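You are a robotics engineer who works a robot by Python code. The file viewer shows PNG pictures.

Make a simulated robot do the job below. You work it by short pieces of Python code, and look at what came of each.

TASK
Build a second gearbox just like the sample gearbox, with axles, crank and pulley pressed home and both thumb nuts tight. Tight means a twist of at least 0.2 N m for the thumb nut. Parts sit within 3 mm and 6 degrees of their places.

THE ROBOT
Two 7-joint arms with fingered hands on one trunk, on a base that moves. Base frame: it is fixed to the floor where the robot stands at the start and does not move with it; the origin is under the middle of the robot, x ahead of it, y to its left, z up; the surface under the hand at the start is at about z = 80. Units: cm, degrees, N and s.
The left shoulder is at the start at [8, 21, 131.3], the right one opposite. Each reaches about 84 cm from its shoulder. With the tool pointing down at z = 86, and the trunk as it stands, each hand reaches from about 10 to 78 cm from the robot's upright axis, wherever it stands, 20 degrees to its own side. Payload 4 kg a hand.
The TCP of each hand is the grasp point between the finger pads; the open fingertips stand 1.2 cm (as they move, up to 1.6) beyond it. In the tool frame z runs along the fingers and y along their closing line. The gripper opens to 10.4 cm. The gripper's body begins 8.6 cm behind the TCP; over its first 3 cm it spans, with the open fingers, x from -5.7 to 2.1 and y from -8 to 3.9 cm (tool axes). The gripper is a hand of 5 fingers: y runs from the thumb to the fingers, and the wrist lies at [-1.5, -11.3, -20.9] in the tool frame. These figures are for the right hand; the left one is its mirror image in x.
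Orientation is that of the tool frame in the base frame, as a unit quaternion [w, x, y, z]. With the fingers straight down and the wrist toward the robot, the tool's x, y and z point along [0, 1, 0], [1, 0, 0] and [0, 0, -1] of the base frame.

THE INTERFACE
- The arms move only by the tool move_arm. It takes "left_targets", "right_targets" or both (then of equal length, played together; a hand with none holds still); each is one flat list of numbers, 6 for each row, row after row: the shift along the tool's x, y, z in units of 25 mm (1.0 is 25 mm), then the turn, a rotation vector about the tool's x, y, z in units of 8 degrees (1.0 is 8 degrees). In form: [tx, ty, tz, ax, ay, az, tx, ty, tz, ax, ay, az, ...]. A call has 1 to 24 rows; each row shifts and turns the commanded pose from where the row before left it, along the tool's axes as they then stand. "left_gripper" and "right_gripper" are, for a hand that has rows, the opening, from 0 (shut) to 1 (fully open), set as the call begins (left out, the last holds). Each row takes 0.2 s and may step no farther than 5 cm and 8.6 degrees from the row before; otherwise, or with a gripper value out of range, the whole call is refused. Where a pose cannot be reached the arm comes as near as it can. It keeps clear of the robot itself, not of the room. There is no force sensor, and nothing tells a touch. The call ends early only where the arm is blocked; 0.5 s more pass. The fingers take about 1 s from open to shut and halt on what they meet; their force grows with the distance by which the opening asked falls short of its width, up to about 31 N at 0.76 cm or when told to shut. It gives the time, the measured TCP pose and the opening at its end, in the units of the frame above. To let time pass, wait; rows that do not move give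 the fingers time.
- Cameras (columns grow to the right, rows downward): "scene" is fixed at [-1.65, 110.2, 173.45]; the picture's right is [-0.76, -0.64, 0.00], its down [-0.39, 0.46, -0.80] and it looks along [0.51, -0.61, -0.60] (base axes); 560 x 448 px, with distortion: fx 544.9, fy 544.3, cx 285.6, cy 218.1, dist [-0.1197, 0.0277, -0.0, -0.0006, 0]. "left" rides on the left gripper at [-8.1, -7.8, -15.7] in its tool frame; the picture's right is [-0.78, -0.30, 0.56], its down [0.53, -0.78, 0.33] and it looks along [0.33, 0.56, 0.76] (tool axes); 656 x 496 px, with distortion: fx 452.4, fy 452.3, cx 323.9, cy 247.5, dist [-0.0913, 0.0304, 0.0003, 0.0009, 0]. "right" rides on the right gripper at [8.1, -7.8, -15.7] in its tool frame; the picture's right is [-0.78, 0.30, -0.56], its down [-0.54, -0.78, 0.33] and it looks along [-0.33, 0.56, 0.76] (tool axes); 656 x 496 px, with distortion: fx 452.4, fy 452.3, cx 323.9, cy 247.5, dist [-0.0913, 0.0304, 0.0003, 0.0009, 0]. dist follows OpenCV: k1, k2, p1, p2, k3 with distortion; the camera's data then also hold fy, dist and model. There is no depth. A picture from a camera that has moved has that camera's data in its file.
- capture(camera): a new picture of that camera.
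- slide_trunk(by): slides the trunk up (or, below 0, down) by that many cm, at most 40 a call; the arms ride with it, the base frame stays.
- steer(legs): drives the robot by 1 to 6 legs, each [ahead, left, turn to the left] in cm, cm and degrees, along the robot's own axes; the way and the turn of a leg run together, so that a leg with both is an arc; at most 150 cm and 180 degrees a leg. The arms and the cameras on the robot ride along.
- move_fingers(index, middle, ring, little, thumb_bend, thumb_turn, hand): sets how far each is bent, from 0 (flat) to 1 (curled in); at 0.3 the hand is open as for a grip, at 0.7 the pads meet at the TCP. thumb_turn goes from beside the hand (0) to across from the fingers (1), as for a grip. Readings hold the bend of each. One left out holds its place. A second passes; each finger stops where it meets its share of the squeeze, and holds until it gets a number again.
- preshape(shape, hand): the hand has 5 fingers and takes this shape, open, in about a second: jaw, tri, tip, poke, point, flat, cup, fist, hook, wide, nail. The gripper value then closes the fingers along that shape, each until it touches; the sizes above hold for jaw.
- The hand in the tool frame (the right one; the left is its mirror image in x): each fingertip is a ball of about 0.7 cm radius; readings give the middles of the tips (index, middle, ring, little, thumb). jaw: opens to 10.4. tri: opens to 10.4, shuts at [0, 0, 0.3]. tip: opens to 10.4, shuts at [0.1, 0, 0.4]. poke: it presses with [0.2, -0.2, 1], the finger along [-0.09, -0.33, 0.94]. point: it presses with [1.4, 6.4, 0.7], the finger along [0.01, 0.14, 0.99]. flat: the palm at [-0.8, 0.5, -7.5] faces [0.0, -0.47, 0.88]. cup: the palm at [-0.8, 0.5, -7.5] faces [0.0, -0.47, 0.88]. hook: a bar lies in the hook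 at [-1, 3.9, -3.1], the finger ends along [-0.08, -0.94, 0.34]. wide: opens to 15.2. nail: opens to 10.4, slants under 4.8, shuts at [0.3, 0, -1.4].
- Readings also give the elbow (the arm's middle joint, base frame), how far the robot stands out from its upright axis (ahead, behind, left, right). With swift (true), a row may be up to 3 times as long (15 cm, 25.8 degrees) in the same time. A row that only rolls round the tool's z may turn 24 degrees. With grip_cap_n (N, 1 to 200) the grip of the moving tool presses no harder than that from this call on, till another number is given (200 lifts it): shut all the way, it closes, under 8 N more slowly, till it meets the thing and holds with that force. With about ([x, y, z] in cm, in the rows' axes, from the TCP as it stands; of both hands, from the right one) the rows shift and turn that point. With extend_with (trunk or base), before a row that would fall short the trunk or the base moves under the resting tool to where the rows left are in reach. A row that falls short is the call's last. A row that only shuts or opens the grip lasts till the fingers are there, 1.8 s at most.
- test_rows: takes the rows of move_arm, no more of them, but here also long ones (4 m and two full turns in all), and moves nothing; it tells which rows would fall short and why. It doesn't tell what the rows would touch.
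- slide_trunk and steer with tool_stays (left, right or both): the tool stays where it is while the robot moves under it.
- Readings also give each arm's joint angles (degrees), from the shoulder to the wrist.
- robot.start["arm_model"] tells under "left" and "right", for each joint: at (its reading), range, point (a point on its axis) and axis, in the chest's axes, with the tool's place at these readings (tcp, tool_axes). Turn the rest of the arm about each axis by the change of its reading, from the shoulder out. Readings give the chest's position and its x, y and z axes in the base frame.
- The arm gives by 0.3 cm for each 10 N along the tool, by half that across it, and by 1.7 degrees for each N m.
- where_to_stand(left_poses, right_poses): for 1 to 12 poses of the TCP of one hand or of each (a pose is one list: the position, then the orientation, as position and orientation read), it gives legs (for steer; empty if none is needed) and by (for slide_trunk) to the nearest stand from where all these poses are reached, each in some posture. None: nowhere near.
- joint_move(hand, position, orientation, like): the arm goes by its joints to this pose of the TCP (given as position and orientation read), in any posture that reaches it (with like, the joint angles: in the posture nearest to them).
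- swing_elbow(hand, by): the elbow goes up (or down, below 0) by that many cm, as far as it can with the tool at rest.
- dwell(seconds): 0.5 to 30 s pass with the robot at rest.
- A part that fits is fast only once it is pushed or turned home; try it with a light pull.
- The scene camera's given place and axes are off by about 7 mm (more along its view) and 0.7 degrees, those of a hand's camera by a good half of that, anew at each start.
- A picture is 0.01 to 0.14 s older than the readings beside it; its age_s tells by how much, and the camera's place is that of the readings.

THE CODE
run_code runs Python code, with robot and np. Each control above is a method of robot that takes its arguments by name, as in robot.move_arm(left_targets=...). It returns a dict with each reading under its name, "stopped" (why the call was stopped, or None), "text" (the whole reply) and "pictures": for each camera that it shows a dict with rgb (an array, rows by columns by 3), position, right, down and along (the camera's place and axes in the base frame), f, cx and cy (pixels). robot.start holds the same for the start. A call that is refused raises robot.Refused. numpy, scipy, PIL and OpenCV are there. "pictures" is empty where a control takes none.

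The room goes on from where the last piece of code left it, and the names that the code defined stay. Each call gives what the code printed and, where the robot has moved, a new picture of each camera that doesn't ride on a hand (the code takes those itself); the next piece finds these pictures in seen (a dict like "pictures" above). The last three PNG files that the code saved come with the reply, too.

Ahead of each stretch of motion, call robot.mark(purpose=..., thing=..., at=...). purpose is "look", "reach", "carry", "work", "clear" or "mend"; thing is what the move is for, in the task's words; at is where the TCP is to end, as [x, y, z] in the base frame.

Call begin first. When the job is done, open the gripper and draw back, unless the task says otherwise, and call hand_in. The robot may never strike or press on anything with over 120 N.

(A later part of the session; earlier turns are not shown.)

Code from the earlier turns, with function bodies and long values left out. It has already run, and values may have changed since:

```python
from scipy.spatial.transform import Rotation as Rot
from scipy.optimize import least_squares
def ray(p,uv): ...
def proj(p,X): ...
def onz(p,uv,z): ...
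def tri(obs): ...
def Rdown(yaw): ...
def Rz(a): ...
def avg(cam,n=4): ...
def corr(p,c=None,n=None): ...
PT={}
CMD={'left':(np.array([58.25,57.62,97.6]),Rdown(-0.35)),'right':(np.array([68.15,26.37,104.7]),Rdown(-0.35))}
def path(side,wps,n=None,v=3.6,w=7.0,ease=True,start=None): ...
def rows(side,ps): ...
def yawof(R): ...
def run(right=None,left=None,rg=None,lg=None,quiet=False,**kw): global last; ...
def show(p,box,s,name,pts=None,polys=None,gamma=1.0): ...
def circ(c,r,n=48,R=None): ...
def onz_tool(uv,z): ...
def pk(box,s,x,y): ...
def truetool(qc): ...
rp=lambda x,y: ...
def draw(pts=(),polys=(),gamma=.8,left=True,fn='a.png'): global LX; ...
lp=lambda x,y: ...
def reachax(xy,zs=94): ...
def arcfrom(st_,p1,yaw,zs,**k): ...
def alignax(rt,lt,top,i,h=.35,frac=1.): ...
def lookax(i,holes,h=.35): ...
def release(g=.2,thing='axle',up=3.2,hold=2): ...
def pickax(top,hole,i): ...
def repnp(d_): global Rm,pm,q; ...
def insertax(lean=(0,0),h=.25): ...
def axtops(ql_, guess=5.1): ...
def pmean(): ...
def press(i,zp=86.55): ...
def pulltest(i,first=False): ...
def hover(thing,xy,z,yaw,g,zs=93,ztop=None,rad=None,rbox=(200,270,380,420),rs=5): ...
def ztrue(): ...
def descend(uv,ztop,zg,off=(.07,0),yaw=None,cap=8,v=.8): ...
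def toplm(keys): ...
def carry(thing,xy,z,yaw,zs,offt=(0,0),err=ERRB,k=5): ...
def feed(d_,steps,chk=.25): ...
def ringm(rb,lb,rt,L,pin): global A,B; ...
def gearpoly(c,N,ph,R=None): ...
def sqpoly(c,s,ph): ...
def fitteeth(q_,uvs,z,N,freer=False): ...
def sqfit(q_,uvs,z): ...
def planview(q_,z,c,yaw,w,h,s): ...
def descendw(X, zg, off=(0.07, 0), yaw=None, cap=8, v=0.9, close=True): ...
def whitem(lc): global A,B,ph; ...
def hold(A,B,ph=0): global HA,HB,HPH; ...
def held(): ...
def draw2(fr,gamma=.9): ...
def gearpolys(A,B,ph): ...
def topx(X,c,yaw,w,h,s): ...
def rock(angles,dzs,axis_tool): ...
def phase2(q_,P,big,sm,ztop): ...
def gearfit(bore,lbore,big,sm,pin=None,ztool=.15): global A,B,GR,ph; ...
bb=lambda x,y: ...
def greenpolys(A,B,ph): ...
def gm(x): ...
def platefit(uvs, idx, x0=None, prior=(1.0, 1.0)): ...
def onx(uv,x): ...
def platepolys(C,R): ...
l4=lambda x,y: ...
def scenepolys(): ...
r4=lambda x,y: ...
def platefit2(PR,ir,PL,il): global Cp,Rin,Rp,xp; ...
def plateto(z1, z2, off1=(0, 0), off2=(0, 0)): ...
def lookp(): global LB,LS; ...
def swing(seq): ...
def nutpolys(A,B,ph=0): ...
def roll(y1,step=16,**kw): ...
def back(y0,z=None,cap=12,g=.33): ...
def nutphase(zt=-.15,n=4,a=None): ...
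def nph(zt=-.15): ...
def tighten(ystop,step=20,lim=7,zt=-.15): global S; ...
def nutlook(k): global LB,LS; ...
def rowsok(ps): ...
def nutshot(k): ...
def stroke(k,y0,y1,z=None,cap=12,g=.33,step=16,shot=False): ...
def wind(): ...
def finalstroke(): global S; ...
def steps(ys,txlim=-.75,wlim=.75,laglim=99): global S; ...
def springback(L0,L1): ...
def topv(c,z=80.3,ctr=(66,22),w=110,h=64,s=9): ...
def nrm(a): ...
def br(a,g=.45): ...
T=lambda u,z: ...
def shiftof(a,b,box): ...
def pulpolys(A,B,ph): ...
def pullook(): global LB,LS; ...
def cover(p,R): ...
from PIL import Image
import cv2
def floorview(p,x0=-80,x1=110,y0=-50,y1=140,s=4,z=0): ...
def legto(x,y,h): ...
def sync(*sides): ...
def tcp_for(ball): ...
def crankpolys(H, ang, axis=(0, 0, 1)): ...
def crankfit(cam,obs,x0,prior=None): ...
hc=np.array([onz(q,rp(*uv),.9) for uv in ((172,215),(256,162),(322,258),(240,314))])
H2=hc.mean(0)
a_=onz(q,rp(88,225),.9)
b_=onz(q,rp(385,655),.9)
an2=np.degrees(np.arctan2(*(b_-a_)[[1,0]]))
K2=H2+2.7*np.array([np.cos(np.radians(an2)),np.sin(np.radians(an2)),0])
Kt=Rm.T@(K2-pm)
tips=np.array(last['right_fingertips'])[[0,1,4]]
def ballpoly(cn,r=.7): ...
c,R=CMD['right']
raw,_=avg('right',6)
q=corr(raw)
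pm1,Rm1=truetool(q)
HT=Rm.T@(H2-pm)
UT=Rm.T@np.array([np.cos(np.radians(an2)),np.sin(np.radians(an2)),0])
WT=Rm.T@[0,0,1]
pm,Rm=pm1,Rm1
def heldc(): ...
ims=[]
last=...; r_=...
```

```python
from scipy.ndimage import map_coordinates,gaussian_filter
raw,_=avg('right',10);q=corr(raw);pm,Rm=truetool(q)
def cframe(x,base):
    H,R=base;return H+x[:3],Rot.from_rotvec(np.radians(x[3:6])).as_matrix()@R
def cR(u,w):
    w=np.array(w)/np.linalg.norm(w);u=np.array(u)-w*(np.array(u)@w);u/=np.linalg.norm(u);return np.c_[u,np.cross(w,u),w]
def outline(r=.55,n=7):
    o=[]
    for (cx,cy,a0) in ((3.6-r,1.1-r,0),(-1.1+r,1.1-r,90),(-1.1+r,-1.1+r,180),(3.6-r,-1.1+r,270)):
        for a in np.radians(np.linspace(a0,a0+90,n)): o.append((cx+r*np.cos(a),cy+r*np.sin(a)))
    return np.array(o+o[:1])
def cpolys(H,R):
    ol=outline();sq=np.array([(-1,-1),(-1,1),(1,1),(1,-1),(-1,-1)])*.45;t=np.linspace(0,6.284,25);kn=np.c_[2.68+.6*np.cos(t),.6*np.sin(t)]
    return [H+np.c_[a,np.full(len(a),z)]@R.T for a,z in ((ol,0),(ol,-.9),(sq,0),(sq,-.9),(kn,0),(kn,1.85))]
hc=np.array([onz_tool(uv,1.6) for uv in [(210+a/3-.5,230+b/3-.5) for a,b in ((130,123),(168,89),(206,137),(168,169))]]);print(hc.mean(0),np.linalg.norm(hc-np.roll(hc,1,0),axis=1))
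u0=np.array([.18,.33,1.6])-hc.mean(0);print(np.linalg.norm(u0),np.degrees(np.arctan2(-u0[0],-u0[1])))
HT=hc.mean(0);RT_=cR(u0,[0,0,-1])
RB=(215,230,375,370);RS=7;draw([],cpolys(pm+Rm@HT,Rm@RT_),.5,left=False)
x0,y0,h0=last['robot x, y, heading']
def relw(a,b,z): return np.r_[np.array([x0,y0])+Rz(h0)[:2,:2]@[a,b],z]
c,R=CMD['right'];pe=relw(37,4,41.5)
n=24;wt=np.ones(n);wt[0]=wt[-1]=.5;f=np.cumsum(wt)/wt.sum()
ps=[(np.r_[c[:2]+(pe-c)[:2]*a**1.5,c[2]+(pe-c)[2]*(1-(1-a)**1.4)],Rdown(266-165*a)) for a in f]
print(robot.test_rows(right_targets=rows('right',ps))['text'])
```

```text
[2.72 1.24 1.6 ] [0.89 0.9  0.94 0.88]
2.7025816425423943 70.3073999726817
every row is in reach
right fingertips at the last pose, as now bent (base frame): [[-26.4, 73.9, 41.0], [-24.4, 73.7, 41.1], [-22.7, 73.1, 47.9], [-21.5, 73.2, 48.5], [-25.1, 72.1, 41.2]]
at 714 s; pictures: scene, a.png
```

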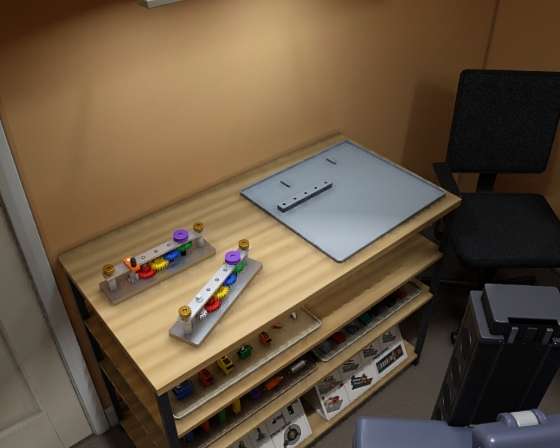

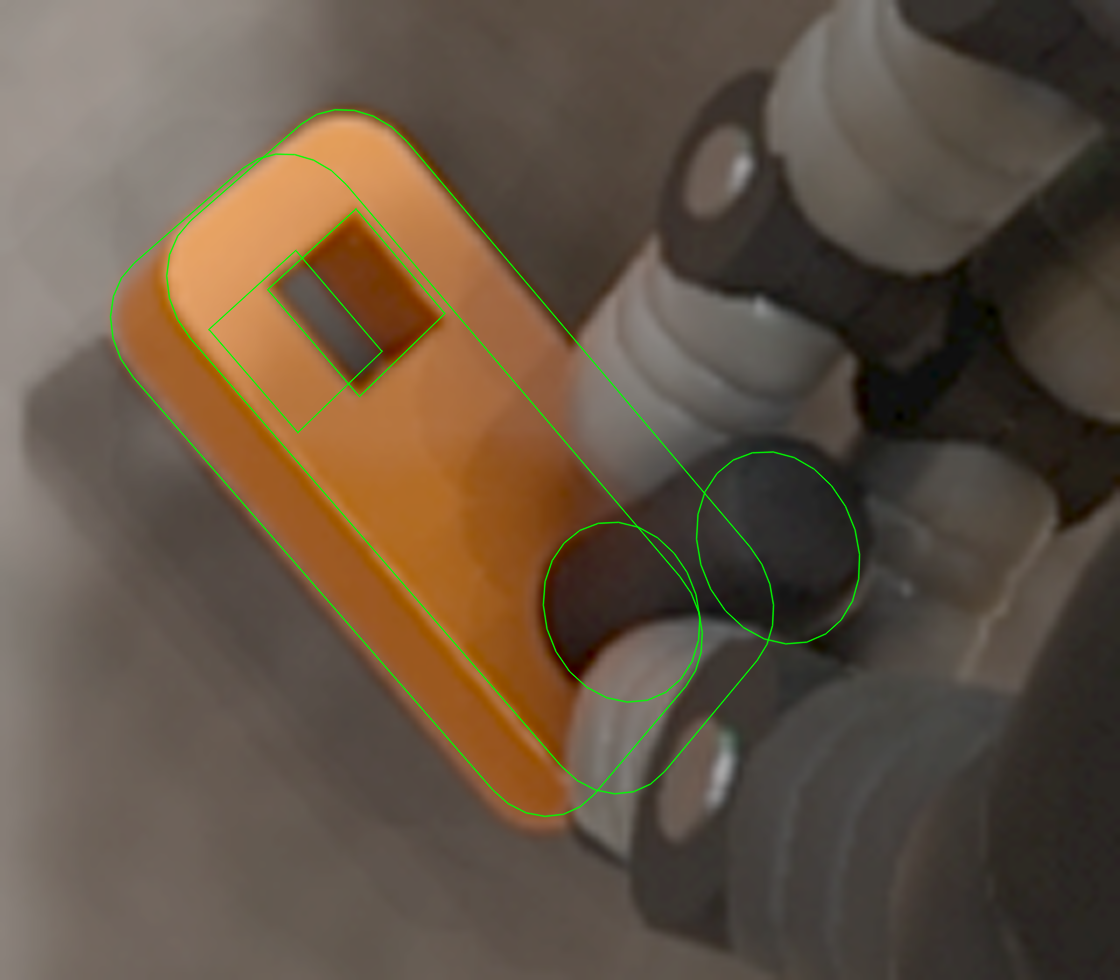

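```python
pe=relw(37,4,38.0)
ps=[(np.r_[c[:2]+(pe-c)[:2]*a**1.5,c[2]+(pe-c)[2]*(1-(1-a)**1.4)],Rdown(266-165*a)) for a in f]
t_=robot.test_rows(right_targets=rows('right',ps))['text'];print(t_);assert t_.startswith('every')
robot.mark(purpose='carry',thing='crank',at=pe.tolist())
run(right=ps);print(last['right_joint angles'],last['right_elbow'],last['chest position'])
raw,_=avg('right',6);q=corr(raw);pm,Rm=truetool(q)
RS=5;draw([],cpolys(pm+Rm@HT,Rm@RT_),.5,left=False)
```

```text
every row is in reach
right fingertips at the last pose, as now bent (base frame): [[-26.4, 73.9, 37.5], [-24.4, 73.7, 37.6], [-22.7, 73.1, 44.4], [-21.5, 73.2, 45.0], [-25.1, 72.1, 37.7]]
r t=721.7 cmd [-25.07  73.02  38.  ] yaw 101.0 err [-0.34 -0.1  -0.02] rot [0.1 0.  0. ] gap 0.31 tips [[0.89, 1.12, 0.43], [-0.88, 0.55, 0.34], [-0.01, -0.91, 0.32]] 
[-86.5, 36.6, 37.1, 103.5, -61.5, -106.9, 43.8] [-1.29, 54.12, 38.07] [-0.4, 45.4, 63.02]
at 722 s; pictures: scene, a.png
```

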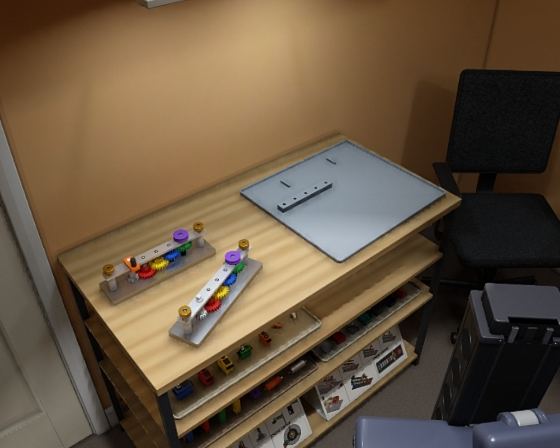

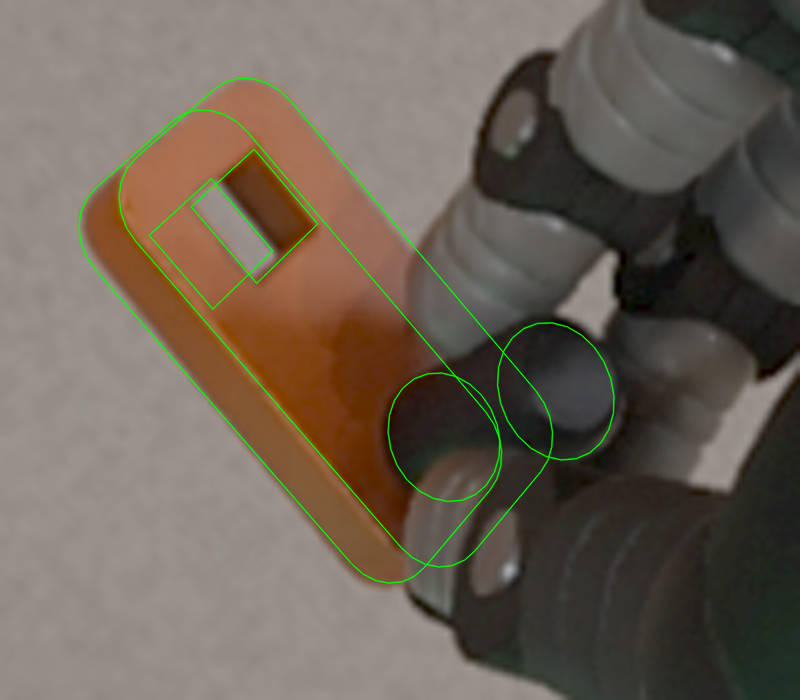

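```python
robot.mark(purpose='carry',thing='crank',at=[58.2,47.8,96.2])
last=robot.slide_trunk(by=40);last=robot.slide_trunk(by=18.3);print(last['stopped'],last['chest position'],last['right_position'],last['left_position'],last['right_finger_gap'])
r_,_=avg('right',2);px=r_['rgb'][270:280,240:250].mean((0,1));print(px)
assert last['stopped'] is None and last['right_position'][2]>95 and last['left_position'][2]>88 and px[0]>1.3*px[2]
lg_=legto(21,50,-9.5);print(lg_)
last=robot.steer(legs=[lg_]);print(last['text']);sync()
raw,_=avg('right',6);q=corr(raw);pm,Rm=truetool(q);rawl,_=avg('left',6)
Image.fromarray(raw['rgb']).save('b.png');Image.fromarray(rawl['rgb']).save('c.png')
RS=5;draw([],cpolys(pm+Rm@HT,Rm@RT_),.5,left=False)
```

```text
None [-0.51, 45.32, 121.37] [-25.41, 73.08, 96.15] [-43.28, 46.96, 89.33] 0.31
[81.26 25.37  5.66]
[19.49554740711736, -19.833748718883403, -135.1]
time_s: 736.0
left_position: [52.58, 79.54, 89.28]
left_orientation: [0.344, 0.746, 0.568, 0.042]
left_finger_gap: 10.37
left_shape: jaw
left_bend: [0.3, 0.3, 0.3, 0.3, 0.3, 0.97]
left_fingertips: [[-0.65, 5.75, 0.3], [1.09, 5.91, 0.46], [2.8, 6.09, 0.0], [4.3, 5.68, -1.86], [0.01, -5.87, 0.22]]
left_joint angles: [44.4, -14.7, 41.6, 108.4, 85.3, -102.7, -66.1]
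left_elbow: [25.37, 63.37, 92.63]
right_position: [58.22, 48.4, 96.24]
right_orientation: [0.0, 0.884, 0.467, 0.0]
right_finger_gap: 0.34
right_shape: tri
right_bend: [0.67, 0.71, 1.0, 1.0, 0.68, 1.0]
right_fingertips: [[0.89, 1.12, 0.43], [-0.88, 0.55, 0.34], [-2.47, -0.45, -6.47], [-3.7, -0.65, -7.02], [0.14, -0.92, 0.28]]
right_joint angles: [-87.2, 37.0, 38.2, 103.6, -62.0, -106.4, 43.2]
right_elbow: [27.68, 45.03, 96.51]
trunk travel left (down, up): [-58.8, 25.2]
robot x, y, heading: [21.04, 50.03, -9.9]
stands out: [41.3, 27.0, 48.0, 28.5]
chest position: [20.98, 50.63, 121.32]
chest axes: [[0.9852, -0.1715, -0.0011], [0.1715, 0.9852, -0.0014], [0.0013, 0.0012, 1.0]]
cut short: leg 1
at 736 s; pictures: scene, b.png, c.png, a.png
```

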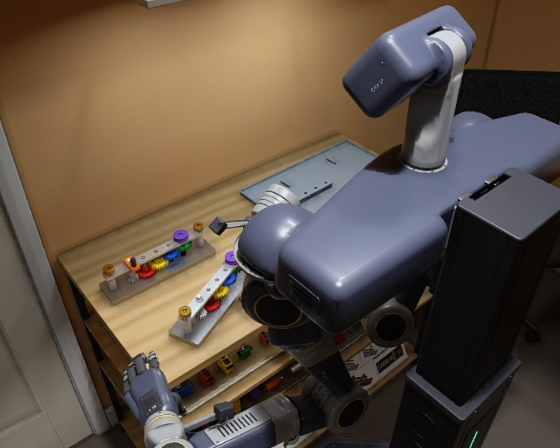

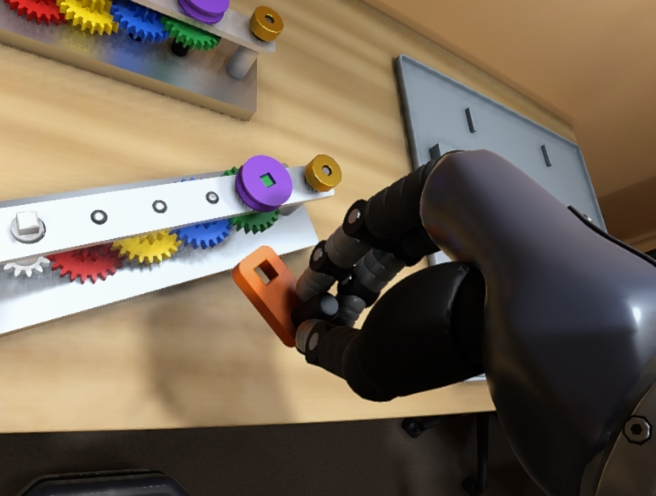

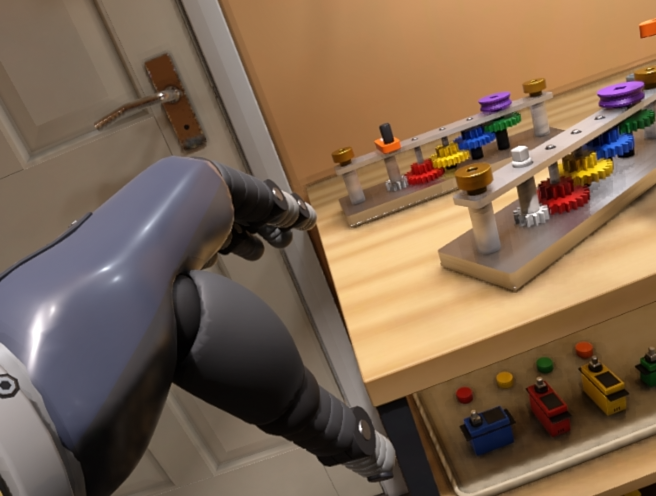

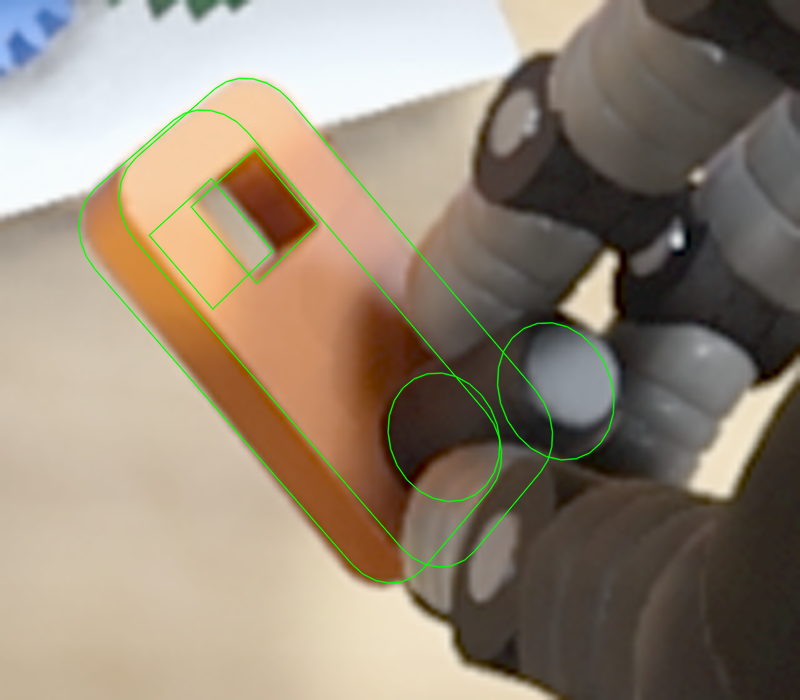

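```python
print(last['stopped'],[k for k in last if k not in ('text',)][-4:],last.get('cut short'))
print({k:np.round(v,2).tolist() for k,v in PT.items()})
rawl,_=avg('left',10);ql=corr(rawl);raw,_=avg('right',10);q=corr(raw)
RB=(0,170,290,260);RS=5;LB=(440,70,656,200);LS=6
pts=[PT[k] for k in ('w','wp','t2','t3','t4','g')]
Image.fromarray(show(q,RB,RS,None,proj(q,pts),[],gamma=1.3)).save('a.png')
Image.fromarray(show(ql,LB,LS,None,proj(ql,pts),[],gamma=1.)).save('b.png')
```

```text
None ['chest position', 'chest axes', 'cut short', 'pictures'] leg 1
{'Sax2': [86.62, 58.28, 86.67], 'Sax3': [86.01, 54.76, 86.67], 'Sax4': [85.39, 51.2, 86.67], 'Scr': [87.29, 61.81, 87.94], 'SnutL': [88.25, 67.01, 88.46], 'SnutR': [83.86, 42.41, 88.46], 'Spul': [84.78, 47.66, 88.23], 'ax1': [78.18, 14.69, 86.54], 'ax2': [77.68, 10.53, 86.54], 'ax3': [77.09, 6.36, 86.55], 'ax4': [76.53, 2.19, 86.55], 'ax5': [76.0, -1.94, 86.54], 'blue': [58.73, -0.92, 82.2], 'crankhole': [72.53, 17.63, 81.15], 'green': [65.74, 9.43, 83.66], 'knob': [75.13, 16.69, 83.08], 'nut1': [82.33, -3.03, 82.05], 'nut2': [85.55, -17.77, 82.05], 'plateh': [58.51, -19.69, 80.92], 'post1': [80.78, 2.88, 84.65], 'post2': [85.64, -11.66, 84.65], 'pulley': [55.75, -7.06, 81.42], 'red': [58.56, 13.19, 82.2], 's1': [64.6, 64.17, 88.2], 's2': [70.43, 39.85, 88.2], 'spM': [91.03, 13.66, 82.26], 'spS': [77.54, -8.46, 81.27], 'white': [52.17, 7.03, 86.6], 'yellow': [84.69, 14.04, 82.19], 'h1': [65.84, 59.01, 81.61], 'h2': [66.68, 55.51, 81.61], 'h3': [67.52, 52.01, 81.61], 'h4': [68.36, 48.51, 81.62], 'h5': [69.2, 45.01, 81.62], 't1': [65.84, 59.01, 86.74], 't2': [66.68, 55.51, 86.74], 't3': [67.52, 52.01, 86.74], 't4': [68.36, 48.51, 86.75], 't5': [69.2, 45.01, 86.75], 'b1': [64.6, 64.17, 81.62], 'b2': [70.43, 39.85, 81.62], 'w':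 [65.84, 59.01, 87.98], 'wg': [65.84, 59.01, 82.43], 'g': [69.2, 45.01, 87.97], 'p2': [70.43, 39.85, 86.67], 'p1': [64.6, 64.17, 86.67], 'wp': [65.84, 59.01, 86.67]}
at 736 s; pictures: a.png, b.png
```

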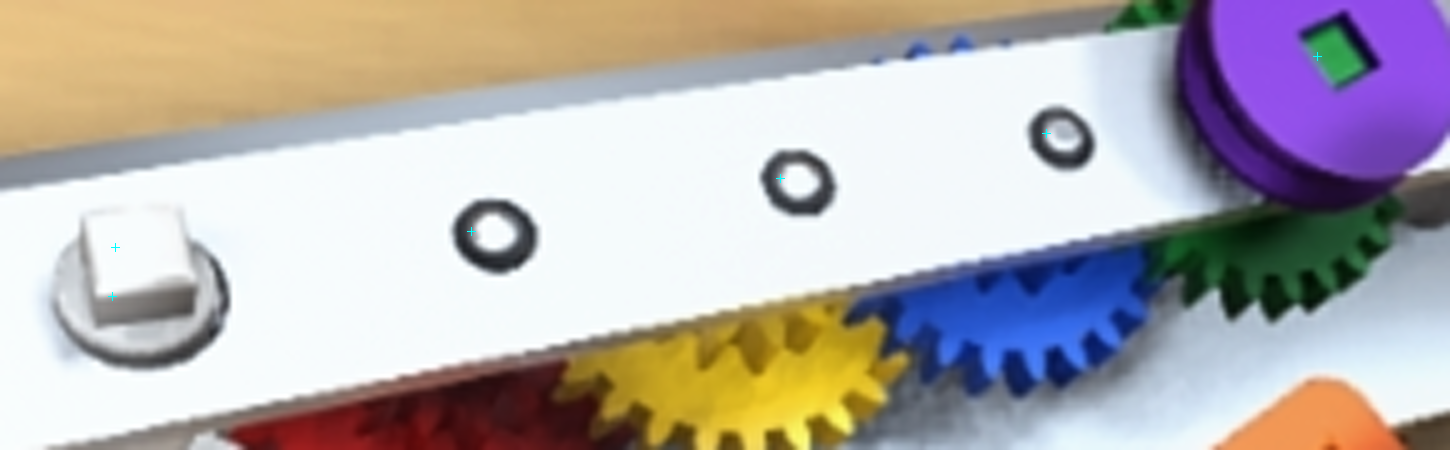

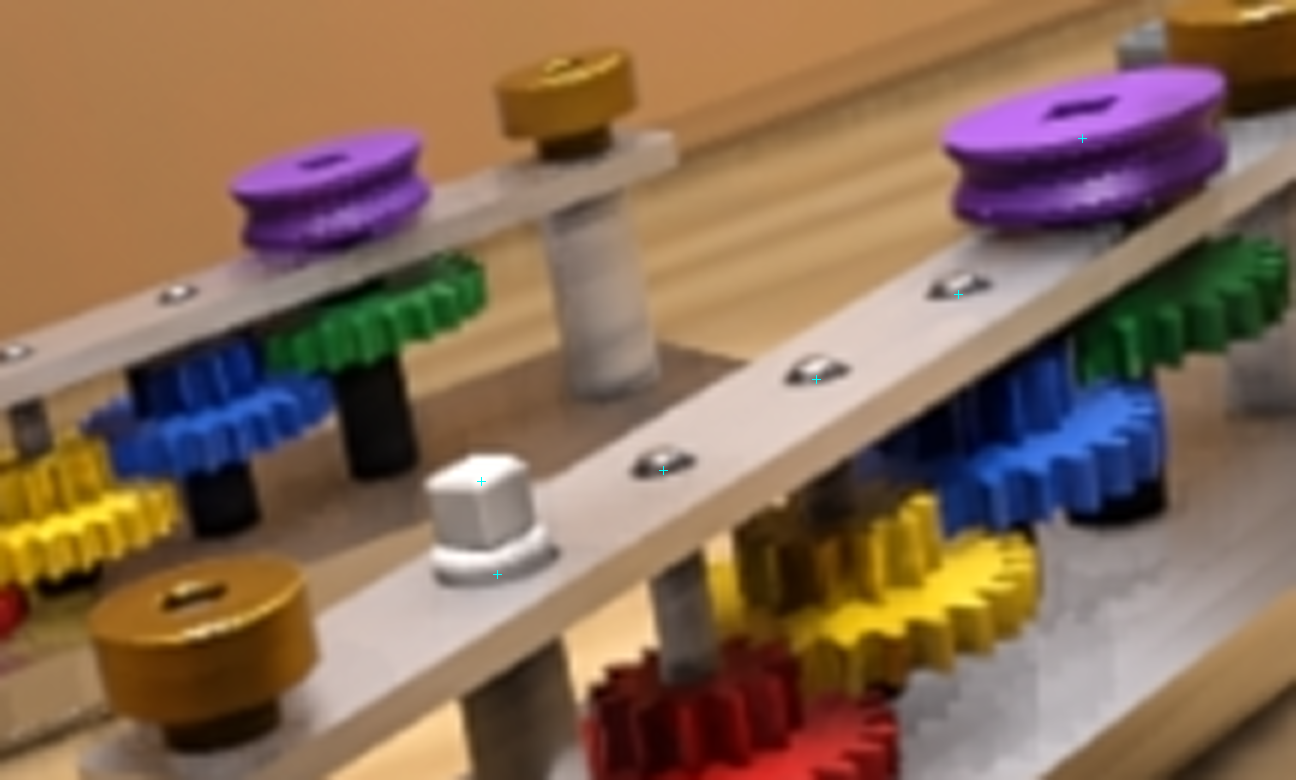

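```python
def pnp2(q0,obs,sig=.3,sp=.25,sr=.2):
    X=np.array([o[0] for o in obs]);U=np.array([o[1] for o in obs])
    s=least_squares(lambda n:np.r_[((proj(corr(q0,n),X)-U)/sig).ravel(),n/np.array([sp]*3+[sr]*3)],np.zeros(6),loss='soft_l1')
    o=corr(q0,s.x);print('pnp',s.x.round(2),(proj(o,X)-U).round(1).tolist());return o
LX=0
q=pnp2(corr(raw),[(PT['t2'],rp(493,230)),(PT['t3'],rp(798,179)),(PT['t4'],rp(1064,132)),([69.2,45.01,88.22],rp(1340,50))])
QR0=q
print(sqfit(q,[rp(*a) for a in ((81,209),(186,202),(197,278),(91,291))],87.97))
ql=pnp2(corr(rawl),[(PT['t2'],lp(662,457)),(PT['t3'],lp(816,365)),(PT['t4'],lp(959,281)),([64.6,64.17,88.46],lp(195,592)),([69.2,45.01,88.22],lp(1080,108)),(PT['Spul'],lp(322,161)),(PT['SnutR'],lp(563,66)),(PT['Sax4'],lp(178,293))])
QL0=ql
W0,e=tri([(q,rp(139,245)),(ql,lp(479,472))]);print(W0,e)
def wpolys(W,ph,s=.86):
    return [sqpoly(W,s,ph),sqpoly(W-[0,0,.9],s,ph),circ(W-[0,0,.92],.75)]
ph=sqfit(q,[rp(*a) for a in ((81,209),(186,202),(197,278),(91,291))],87.97)[1]
RB=(0,195,60,255);RS=12;LB=(495,130,545,180);LS=14
draw([],wpolys(PT['w'],ph),1.6)
```

```text
pnp [-0.15  0.01 -0.14  0.03 -0.05 -0.08] [[-0.0, 0.1], [0.1, -0.2], [-0.2, 0.4], [0.1, -0.2]]
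(array([65.86, 59.03, 87.97]), np.float64(7.640754261291157), np.float64(0.890628011637205))
pnp [-0.02  0.04  0.27 -0.08  0.19  0.12] [[0.1, 0.0], [-0.0, 0.1], [-0.2, -0.0], [-0.0, -0.1], [-0.0, -0.0], [0.4, 0.0], [0.2, -0.2], [-0.2, 0.2]]
[65.87 59.03 87.93] [[0.1, 0.1], [-0.1, -0.0]]
at 736 s; pictures: a.png
```

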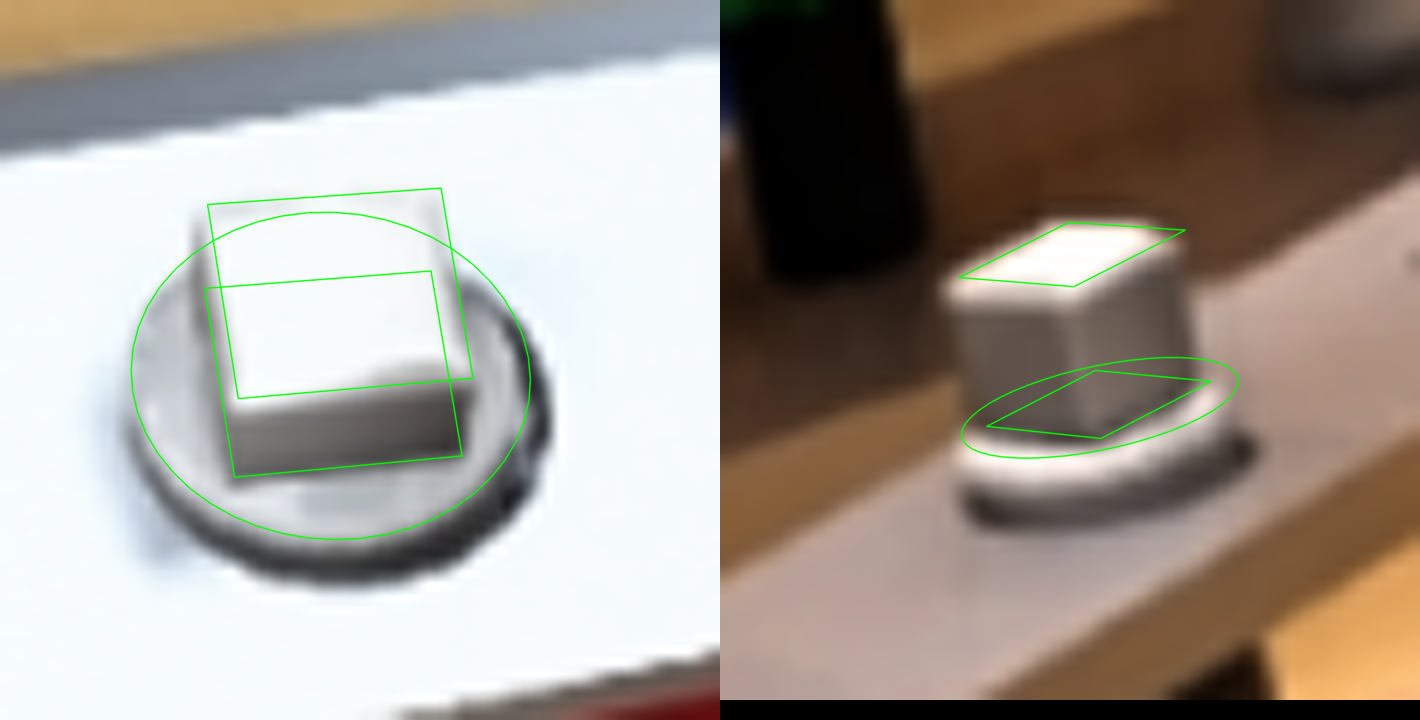

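```python
W=np.array([65.86,59.02,87.95]);PH=7.6
def cmdfor(Hn,Rn):
    # commanded pose that puts the held crank (HT,RT_ in the tool) at Hn,Rn
    Rt=Rn@RT_.T;pt=Hn-Rt@HT;c,R=CMD['right'];return c+(pt-pm),Rt@Rm.T@R
def Rcr(ang): return cR([np.cos(np.radians(ang)),np.sin(np.radians(ang)),0],[0,0,1])
pm,Rm=truetool(QR0);print(pm-CMD['right'][0],np.degrees(Rot.from_matrix(Rm@CMD['right'][1].T).as_rotvec()))
p1,R1=cmdfor(W+[0,0,1.75],Rcr(180+PH));print(p1,yawof(R1))
c,R=CMD['right']
mid=np.r_[c[:2]+.85*(p1-c)[:2],p1[2]+2.2]
ps=path('right',[(mid,Rot.from_rotvec(.85*Rot.from_matrix(R1@R.T).as_rotvec()).as_matrix()@R),(p1+[0,0,.8],R1),(p1,R1)],v=2.0,w=5)
t_=robot.test_rows(right_targets=rows('right',ps))['text'];print(len(ps),t_);assert t_.startswith('every')
robot.mark(purpose='carry',thing='crank',at=p1.tolist())
run(right=ps);print(last['right_joint angles'],last['left_position'],last['chest position'])
def look2(rb=(205,225,375,375),rs=5,lb=(470,100,550,180),ls=9,g=.9,pol=True):
    global raw,rawl,q,ql,pm,Rm,RB,RS,LB,LS
    raw,_=avg('right',8);rawl,_=avg('left',10)
    # left: keep the registration, refine on static patches
    gr=lambda p:cv2.cvtColor(p['rgb'],cv2.COLOR_RGB2GRAY).astype(np.float32)
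    a,b=gr(QL0),gr(rawl);src=[];dst=[]
    for (x,y,dd) in [(343,155,55),(356,196,55),(420,172,58),(476,138,62),(513,283,32),(444,252,33),(486,246,33),(566,198,38),(590,170,42),(486,432,40),(602,385,42),(466,182,31)]:
        T=a[y-9:y+10,x-9:x+10];S=b[y-14:y+15,x-14:x+15]
        m=cv2.matchTemplate(cv2.resize(S,None,fx=4,fy=4,interpolation=cv2.INTER_CUBIC),cv2.resize(T,None,fx=4,fy=4,interpolation=cv2.INTER_CUBIC),cv2.TM_CCOEFF_NORMED)
        _,mx,_,(i,j)=cv2.minMaxLoc(m)
        if mx>.93 and 0<i<40 and 0<j<40:
            fx=.5*(m[j,i-1]-m[j,i+1])/(m[j,i-1]-2*m[j,i]+m[j,i+1]);fy=.5*(m[j-1,i]-m[j+1,i])/(m[j-1,i]-2*m[j,i]+m[j+1,i])
            o,d_=ray(QL0,(x,y));src.append(o+d_*dd);dst.append([x+(i+fx-20)/4,y+(j+fy-20)/4])
    s=least_squares(lambda n:np.r_[((proj(corr(QL0,n),src)-dst)/.12).ravel(),n/np.array([.08]*3+[.1]*3)],np.zeros(6),loss='soft_l1')
    ql=corr(QL0,s.x);ql['rgb']=rawl['rgb'];print('left reg',len(src),s.x.round(2))
    q=corr(corr(raw),NR);pm,Rm=truetool(q);print('pm',pm,'hole',pm+Rm@HT)
    RB,RS,LB,LS=rb,rs,lb,ls
    draw([PT['t2'],PT['t3'],PT['t4']],(cpolys(pm+Rm@HT,Rm@RT_)+wpolys(W,PH,.89)) if pol else [],g)
NR=np.array([-0.15,0.01,-0.14,0.03,-0.05,-0.08])
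look2(pol=False);Image.fromarray(raw['rgb']).save('b.png');Image.fromarray(rawl['rgb']).save('c.png')
```

```text
[ 0.05 -0.02  0.03] [-0.05 -0.02  0.11]
[62.82 58.9  91.27] -62.81962944950017
8 every row is in reach
right fingertips at the last pose, as now bent (base frame): [[63.9, 58.2, 90.9], [62.1, 57.9, 90.9], [60.2, 58.0, 97.8], [59.1, 57.6, 98.4], [62.3, 59.6, 91.0]]
r t=738.6 cmd [62.82 58.9  91.27] yaw -62.8 err [-0.25 -0.15  0.03] rot [ 0.2 -0.2  0.2] gap 0.38 tips [[0.81, 1.11, 0.39], [-0.87, 0.44, 0.29], [-0.03, -0.86, 0.31]] 
[-79.6, 56.2, 38.3, 56.9, -70.2, -106.9, 89.5] [52.56, 79.52, 89.3] [20.98, 50.63, 121.32]
left reg 7 [-0.    0.03 -0.01  0.05  0.01  0.01]
pm [62.71 58.82 91.31] hole [65.7  58.99 89.71]
at 739 s; pictures: scene, a.png, b.png, c.png
```

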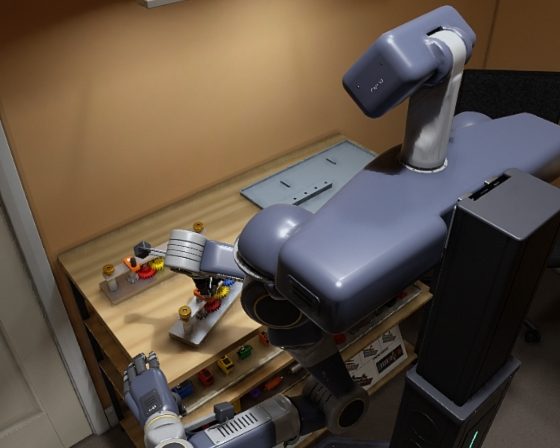

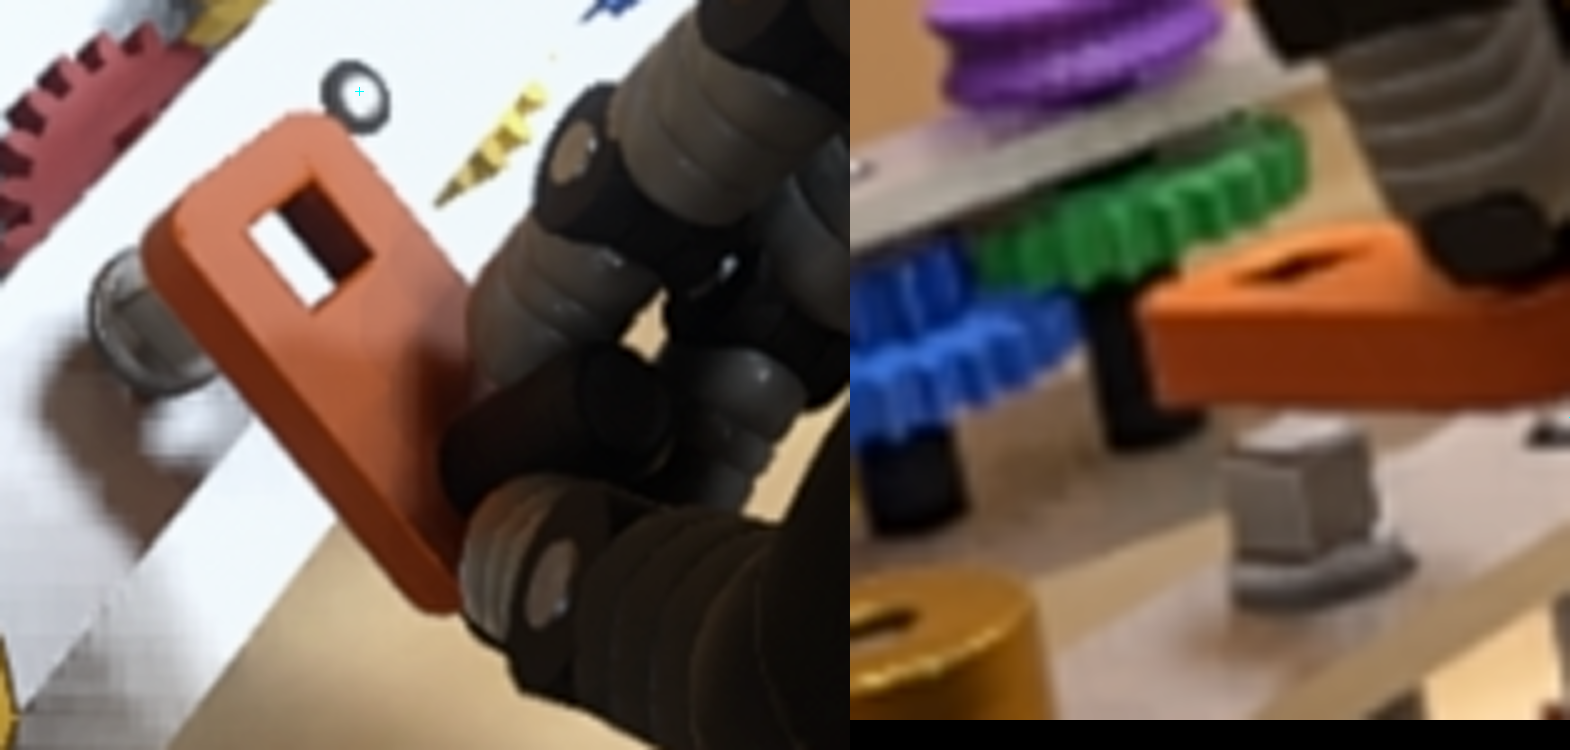

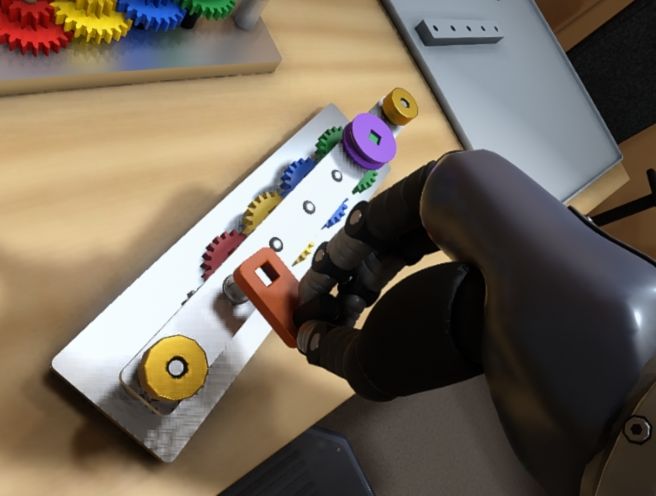

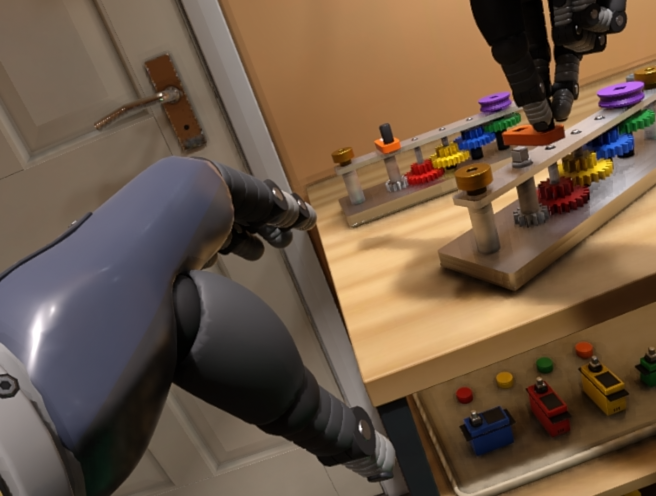

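```python
def ringc(img,uv,r=7):
    # middle of the dark ring round an axle top
    x,y=np.round(uv).astype(int);g=cv2.cvtColor(img,cv2.COLOR_RGB2GRAY).astype(float)[y-r-2:y+r+3,x-r-2:x+r+3]
    G=cv2.resize(g,None,fx=8,fy=8,interpolation=cv2.INTER_CUBIC);m=(G>200).astype(np.uint8)
    n,lab,st,ce=cv2.connectedComponentsWithStats(m);c0=np.array(G.shape[::-1])/2
    k=min([i for i in range(1,n) if 200<st[i,4]<4000],key=lambda i:np.linalg.norm(ce[i]-c0))
    return (ce[k]+.5)/8-.5+[x-r-2,y-r-2]
def regright():
    global q,pm,Rm
    q0=corr(corr(raw),NR);obs=[]
    for k in ('t2','t3','t4'):
        try: obs.append((PT[k],ringc(raw['rgb'],proj(q0,PT[k])[0])))
        except Exception as e: print(k,'none')
    return q0,obs
q0,obs=regright();print([(o[1]-proj(q0,o[0])[0]).round(1) for o in obs])
ims=[show(q0,(135,325,215,405),8,None,proj(q0,[[64.6,64.17,88.2],[64.6,64.17,88.46]]),[proj(q0,circ([64.6,64.17,88.46],1.18))],gamma=1.),show(q0,(335,80,425,190),6,None,proj(q0,[[70.43,39.85,88.46],[69.2,45.01,88.22],PT['t4']]),[],gamma=1.)]
Image.fromarray(np.hstack([ims[0][:640],ims[1][:640]])).save('b.png')
RB=(215,230,325,360);RS=7;LB=(492,115,572,175);LS=11
draw([PT['t2']],[],.8)
```

```text
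[array([0.4, 0.9]), array([0.2, 0.8]), array([0.1, 0.7])]
at 739 s; pictures: b.png, a.png
```

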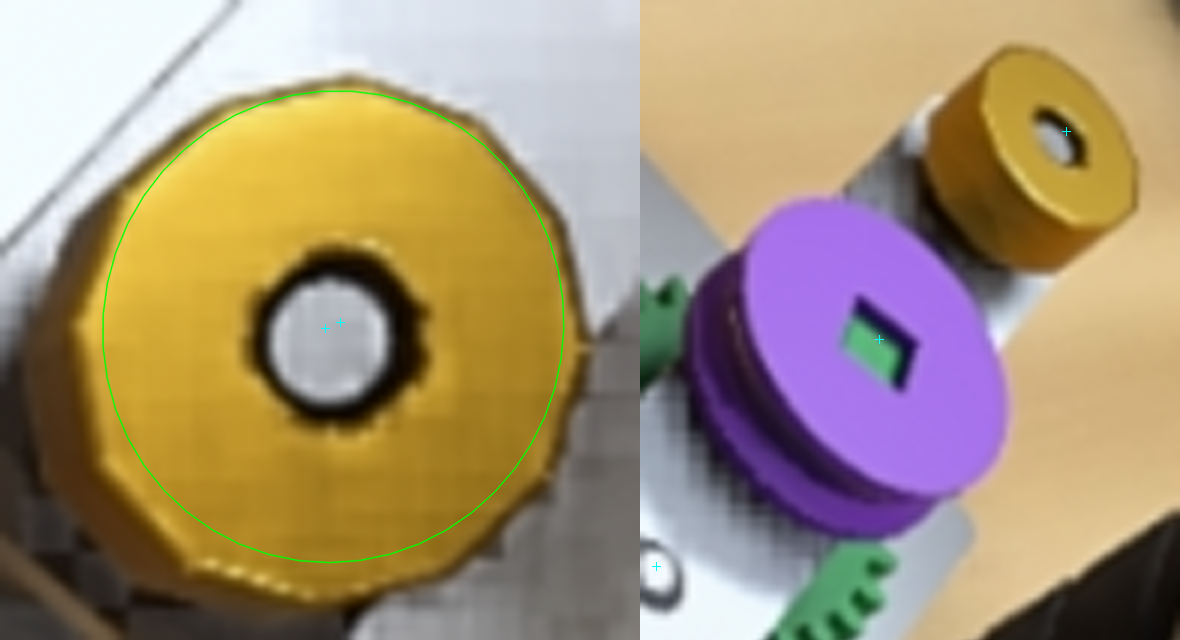

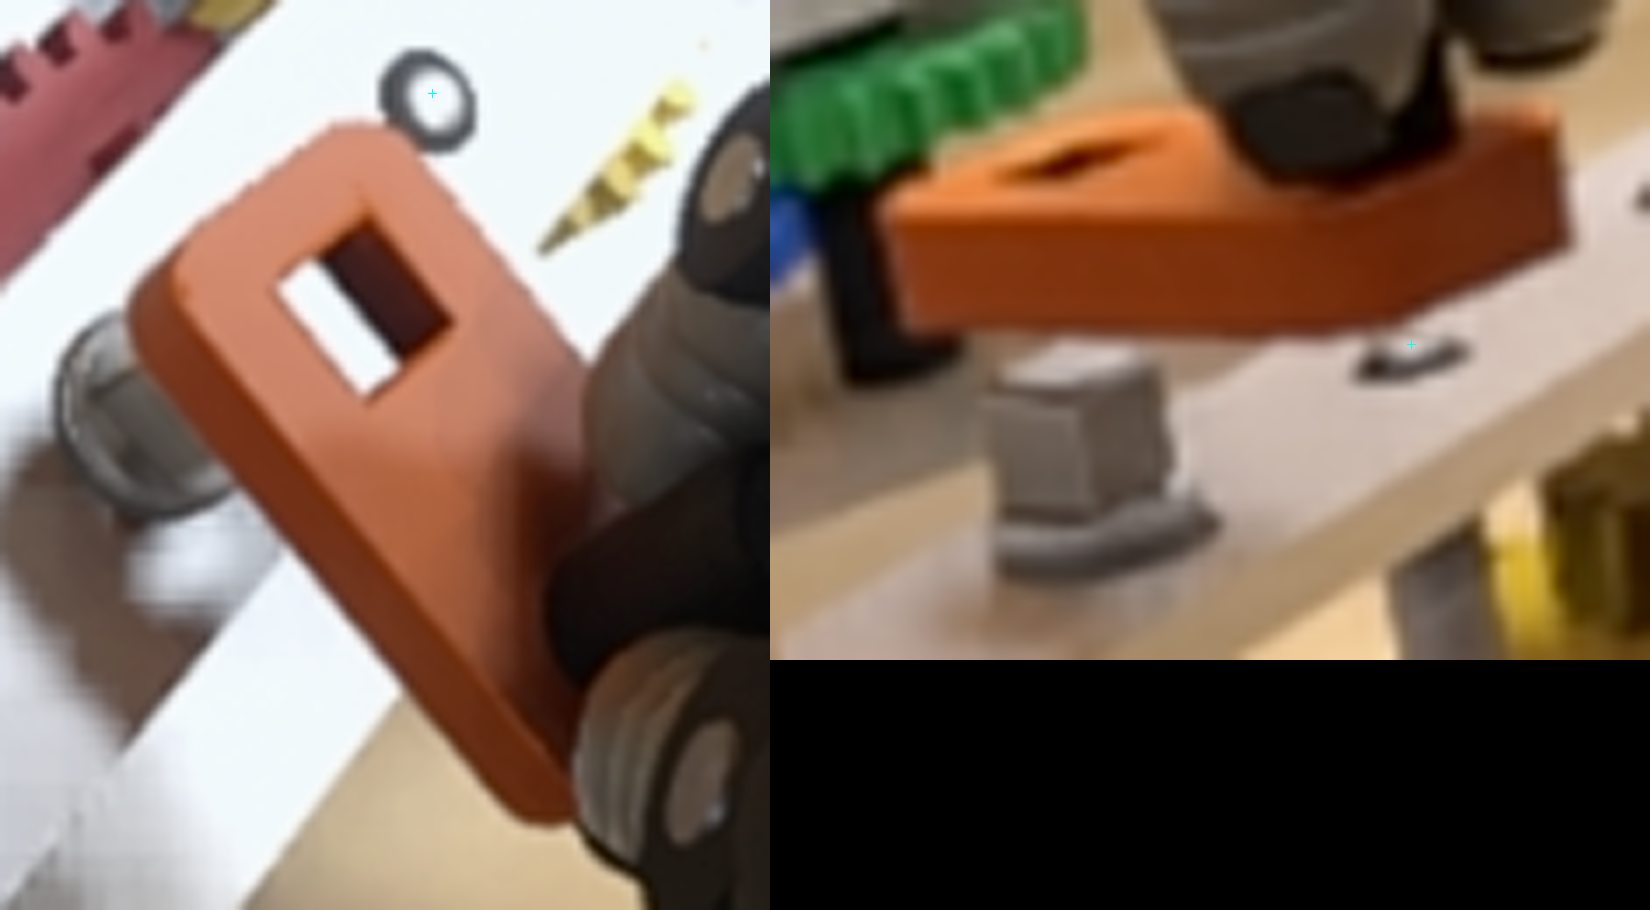

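```python
from scipy.spatial import ConvexHull
q=pnp2(q0,obs+[([64.6,64.17,88.2],pk((135,325),8,328,341)),([69.2,45.01,88.22],pk((335,80),6,240,343))],sp=.12,sr=.15);pm,Rm=truetool(q)
def pdist(P,u):
    a,b=P[:-1],P[1:];d=b-a;t=np.clip(((u-a)*d).sum(1)/np.maximum((d*d).sum(1),1e-9),0,1);v=u-(a+t[:,None]*d);n=np.linalg.norm(v,axis=1);i=n.argmin()
    return n[i]*np.sign(d[i,0]*v[i,1]-d[i,1]*v[i,0])
def hull(P): h=ConvexHull(P).vertices;return P[np.r_[h,h[0]]]
def fitc(ed,H0,R0,free=True):
    def f(x):
        H,R=cframe(x,(H0,R0));cp=cpolys(H,R);o=[]
        for cam,kind,us,sg in ed:
            if kind=='sil': P=hull(proj(cam,np.vstack(cp[:2])));o+=[(pdist(P,np.array(u))-(x[6] if cam is q else x[7]))/sg for u in us]
            elif kind=='hc': o+=list((proj(cam,H)[0]-us[0])/sg)
            else: P=proj(cam,cp[kind]);o+=[pdist(P,np.array(u))/sg for u in us]
        return np.r_[o,x[:3]/.5,x[3:6]/8,x[6:]/.4]
    s=least_squares(f,np.zeros(8),loss='soft_l1',diff_step=None,x_scale=[.1]*3+[1]*3+[1,1]);H,R=cframe(s.x,(H0,R0))
    sd=np.sqrt(np.diag(np.linalg.inv(s.jac.T@s.jac)))
    print('fit',s.x.round(2),'sd',sd.round(2),'rms',np.sqrt((s.fun**2).mean()).round(2))
    print('H',H,'ang %.1f'%(np.degrees(np.arctan2(R[1,0],R[0,0]))%360),'axis',R[:,2].round(3).tolist(),'hole bottom - W',H-.9*R[:,2]-W)
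    return H,R
R_=lambda L:[rp(*a) for a in L];L_=lambda L:[lp(*a) for a in L]
A,B,C,D=[np.array(a) for a in ((272,289),(368,213),(458,322),(367,402))]
ed=[(q,2,R_([a+(b-a)*t for a,b in ((A,B),(B,C),(C,D),(D,A)) for t in (.25,.75)]),.3),(q,3,R_([(330,273),(391,354)]),.3),
(q,'sil',R_([(150,375),(230,473),(330,594),(420,700),(495,793),(200,222),(270,172),(320,137),(440,175),(500,250),(580,352),(127,320),(365,118),(545,828)]),.35),
(q,0,R_([(200,330),(330,485),(500,693)]),.6),
(ql,'sil',L_([(930,331),(1100,335),(1280,340),(1430,306),(1540,258),(883,230),(899,305),(1559,140),(1574,225),(960,160),(1040,125)]),.3),
(ql,0,L_([(930,216),(1100,216),(1280,216),(1420,185),(1520,140)]),.5),(ql,'hc',L_([(1088,155)]),.5)]
Hh,Rh=fitc(ed,pm+Rm@HT,Rm@RT_)
draw([PT['t2']],cpolys(Hh,Rh)[:4]+wpolys(W,PH,.89),.8)
```

```text
pnp [-0.03 -0.05  0.03  0.    0.02  0.05] [[-0.1, 0.1], [0.0, -0.0], [0.1, 0.0], [0.0, -0.1], [0.0, 0.0]]
fit [-0.05 -0.16 -0.19 -1.76  2.77 -3.54  0.48  0.17] sd [0.01 0.01 0.01 0.62 0.52 0.48 0.14 0.21] rms 1.45
H [65.7 58.8 89.5] ang 184.3 axis [0.048, 0.024, 0.999] hole bottom - W [-0.2  -0.24  0.65]
at 739 s; pictures: a.png
```

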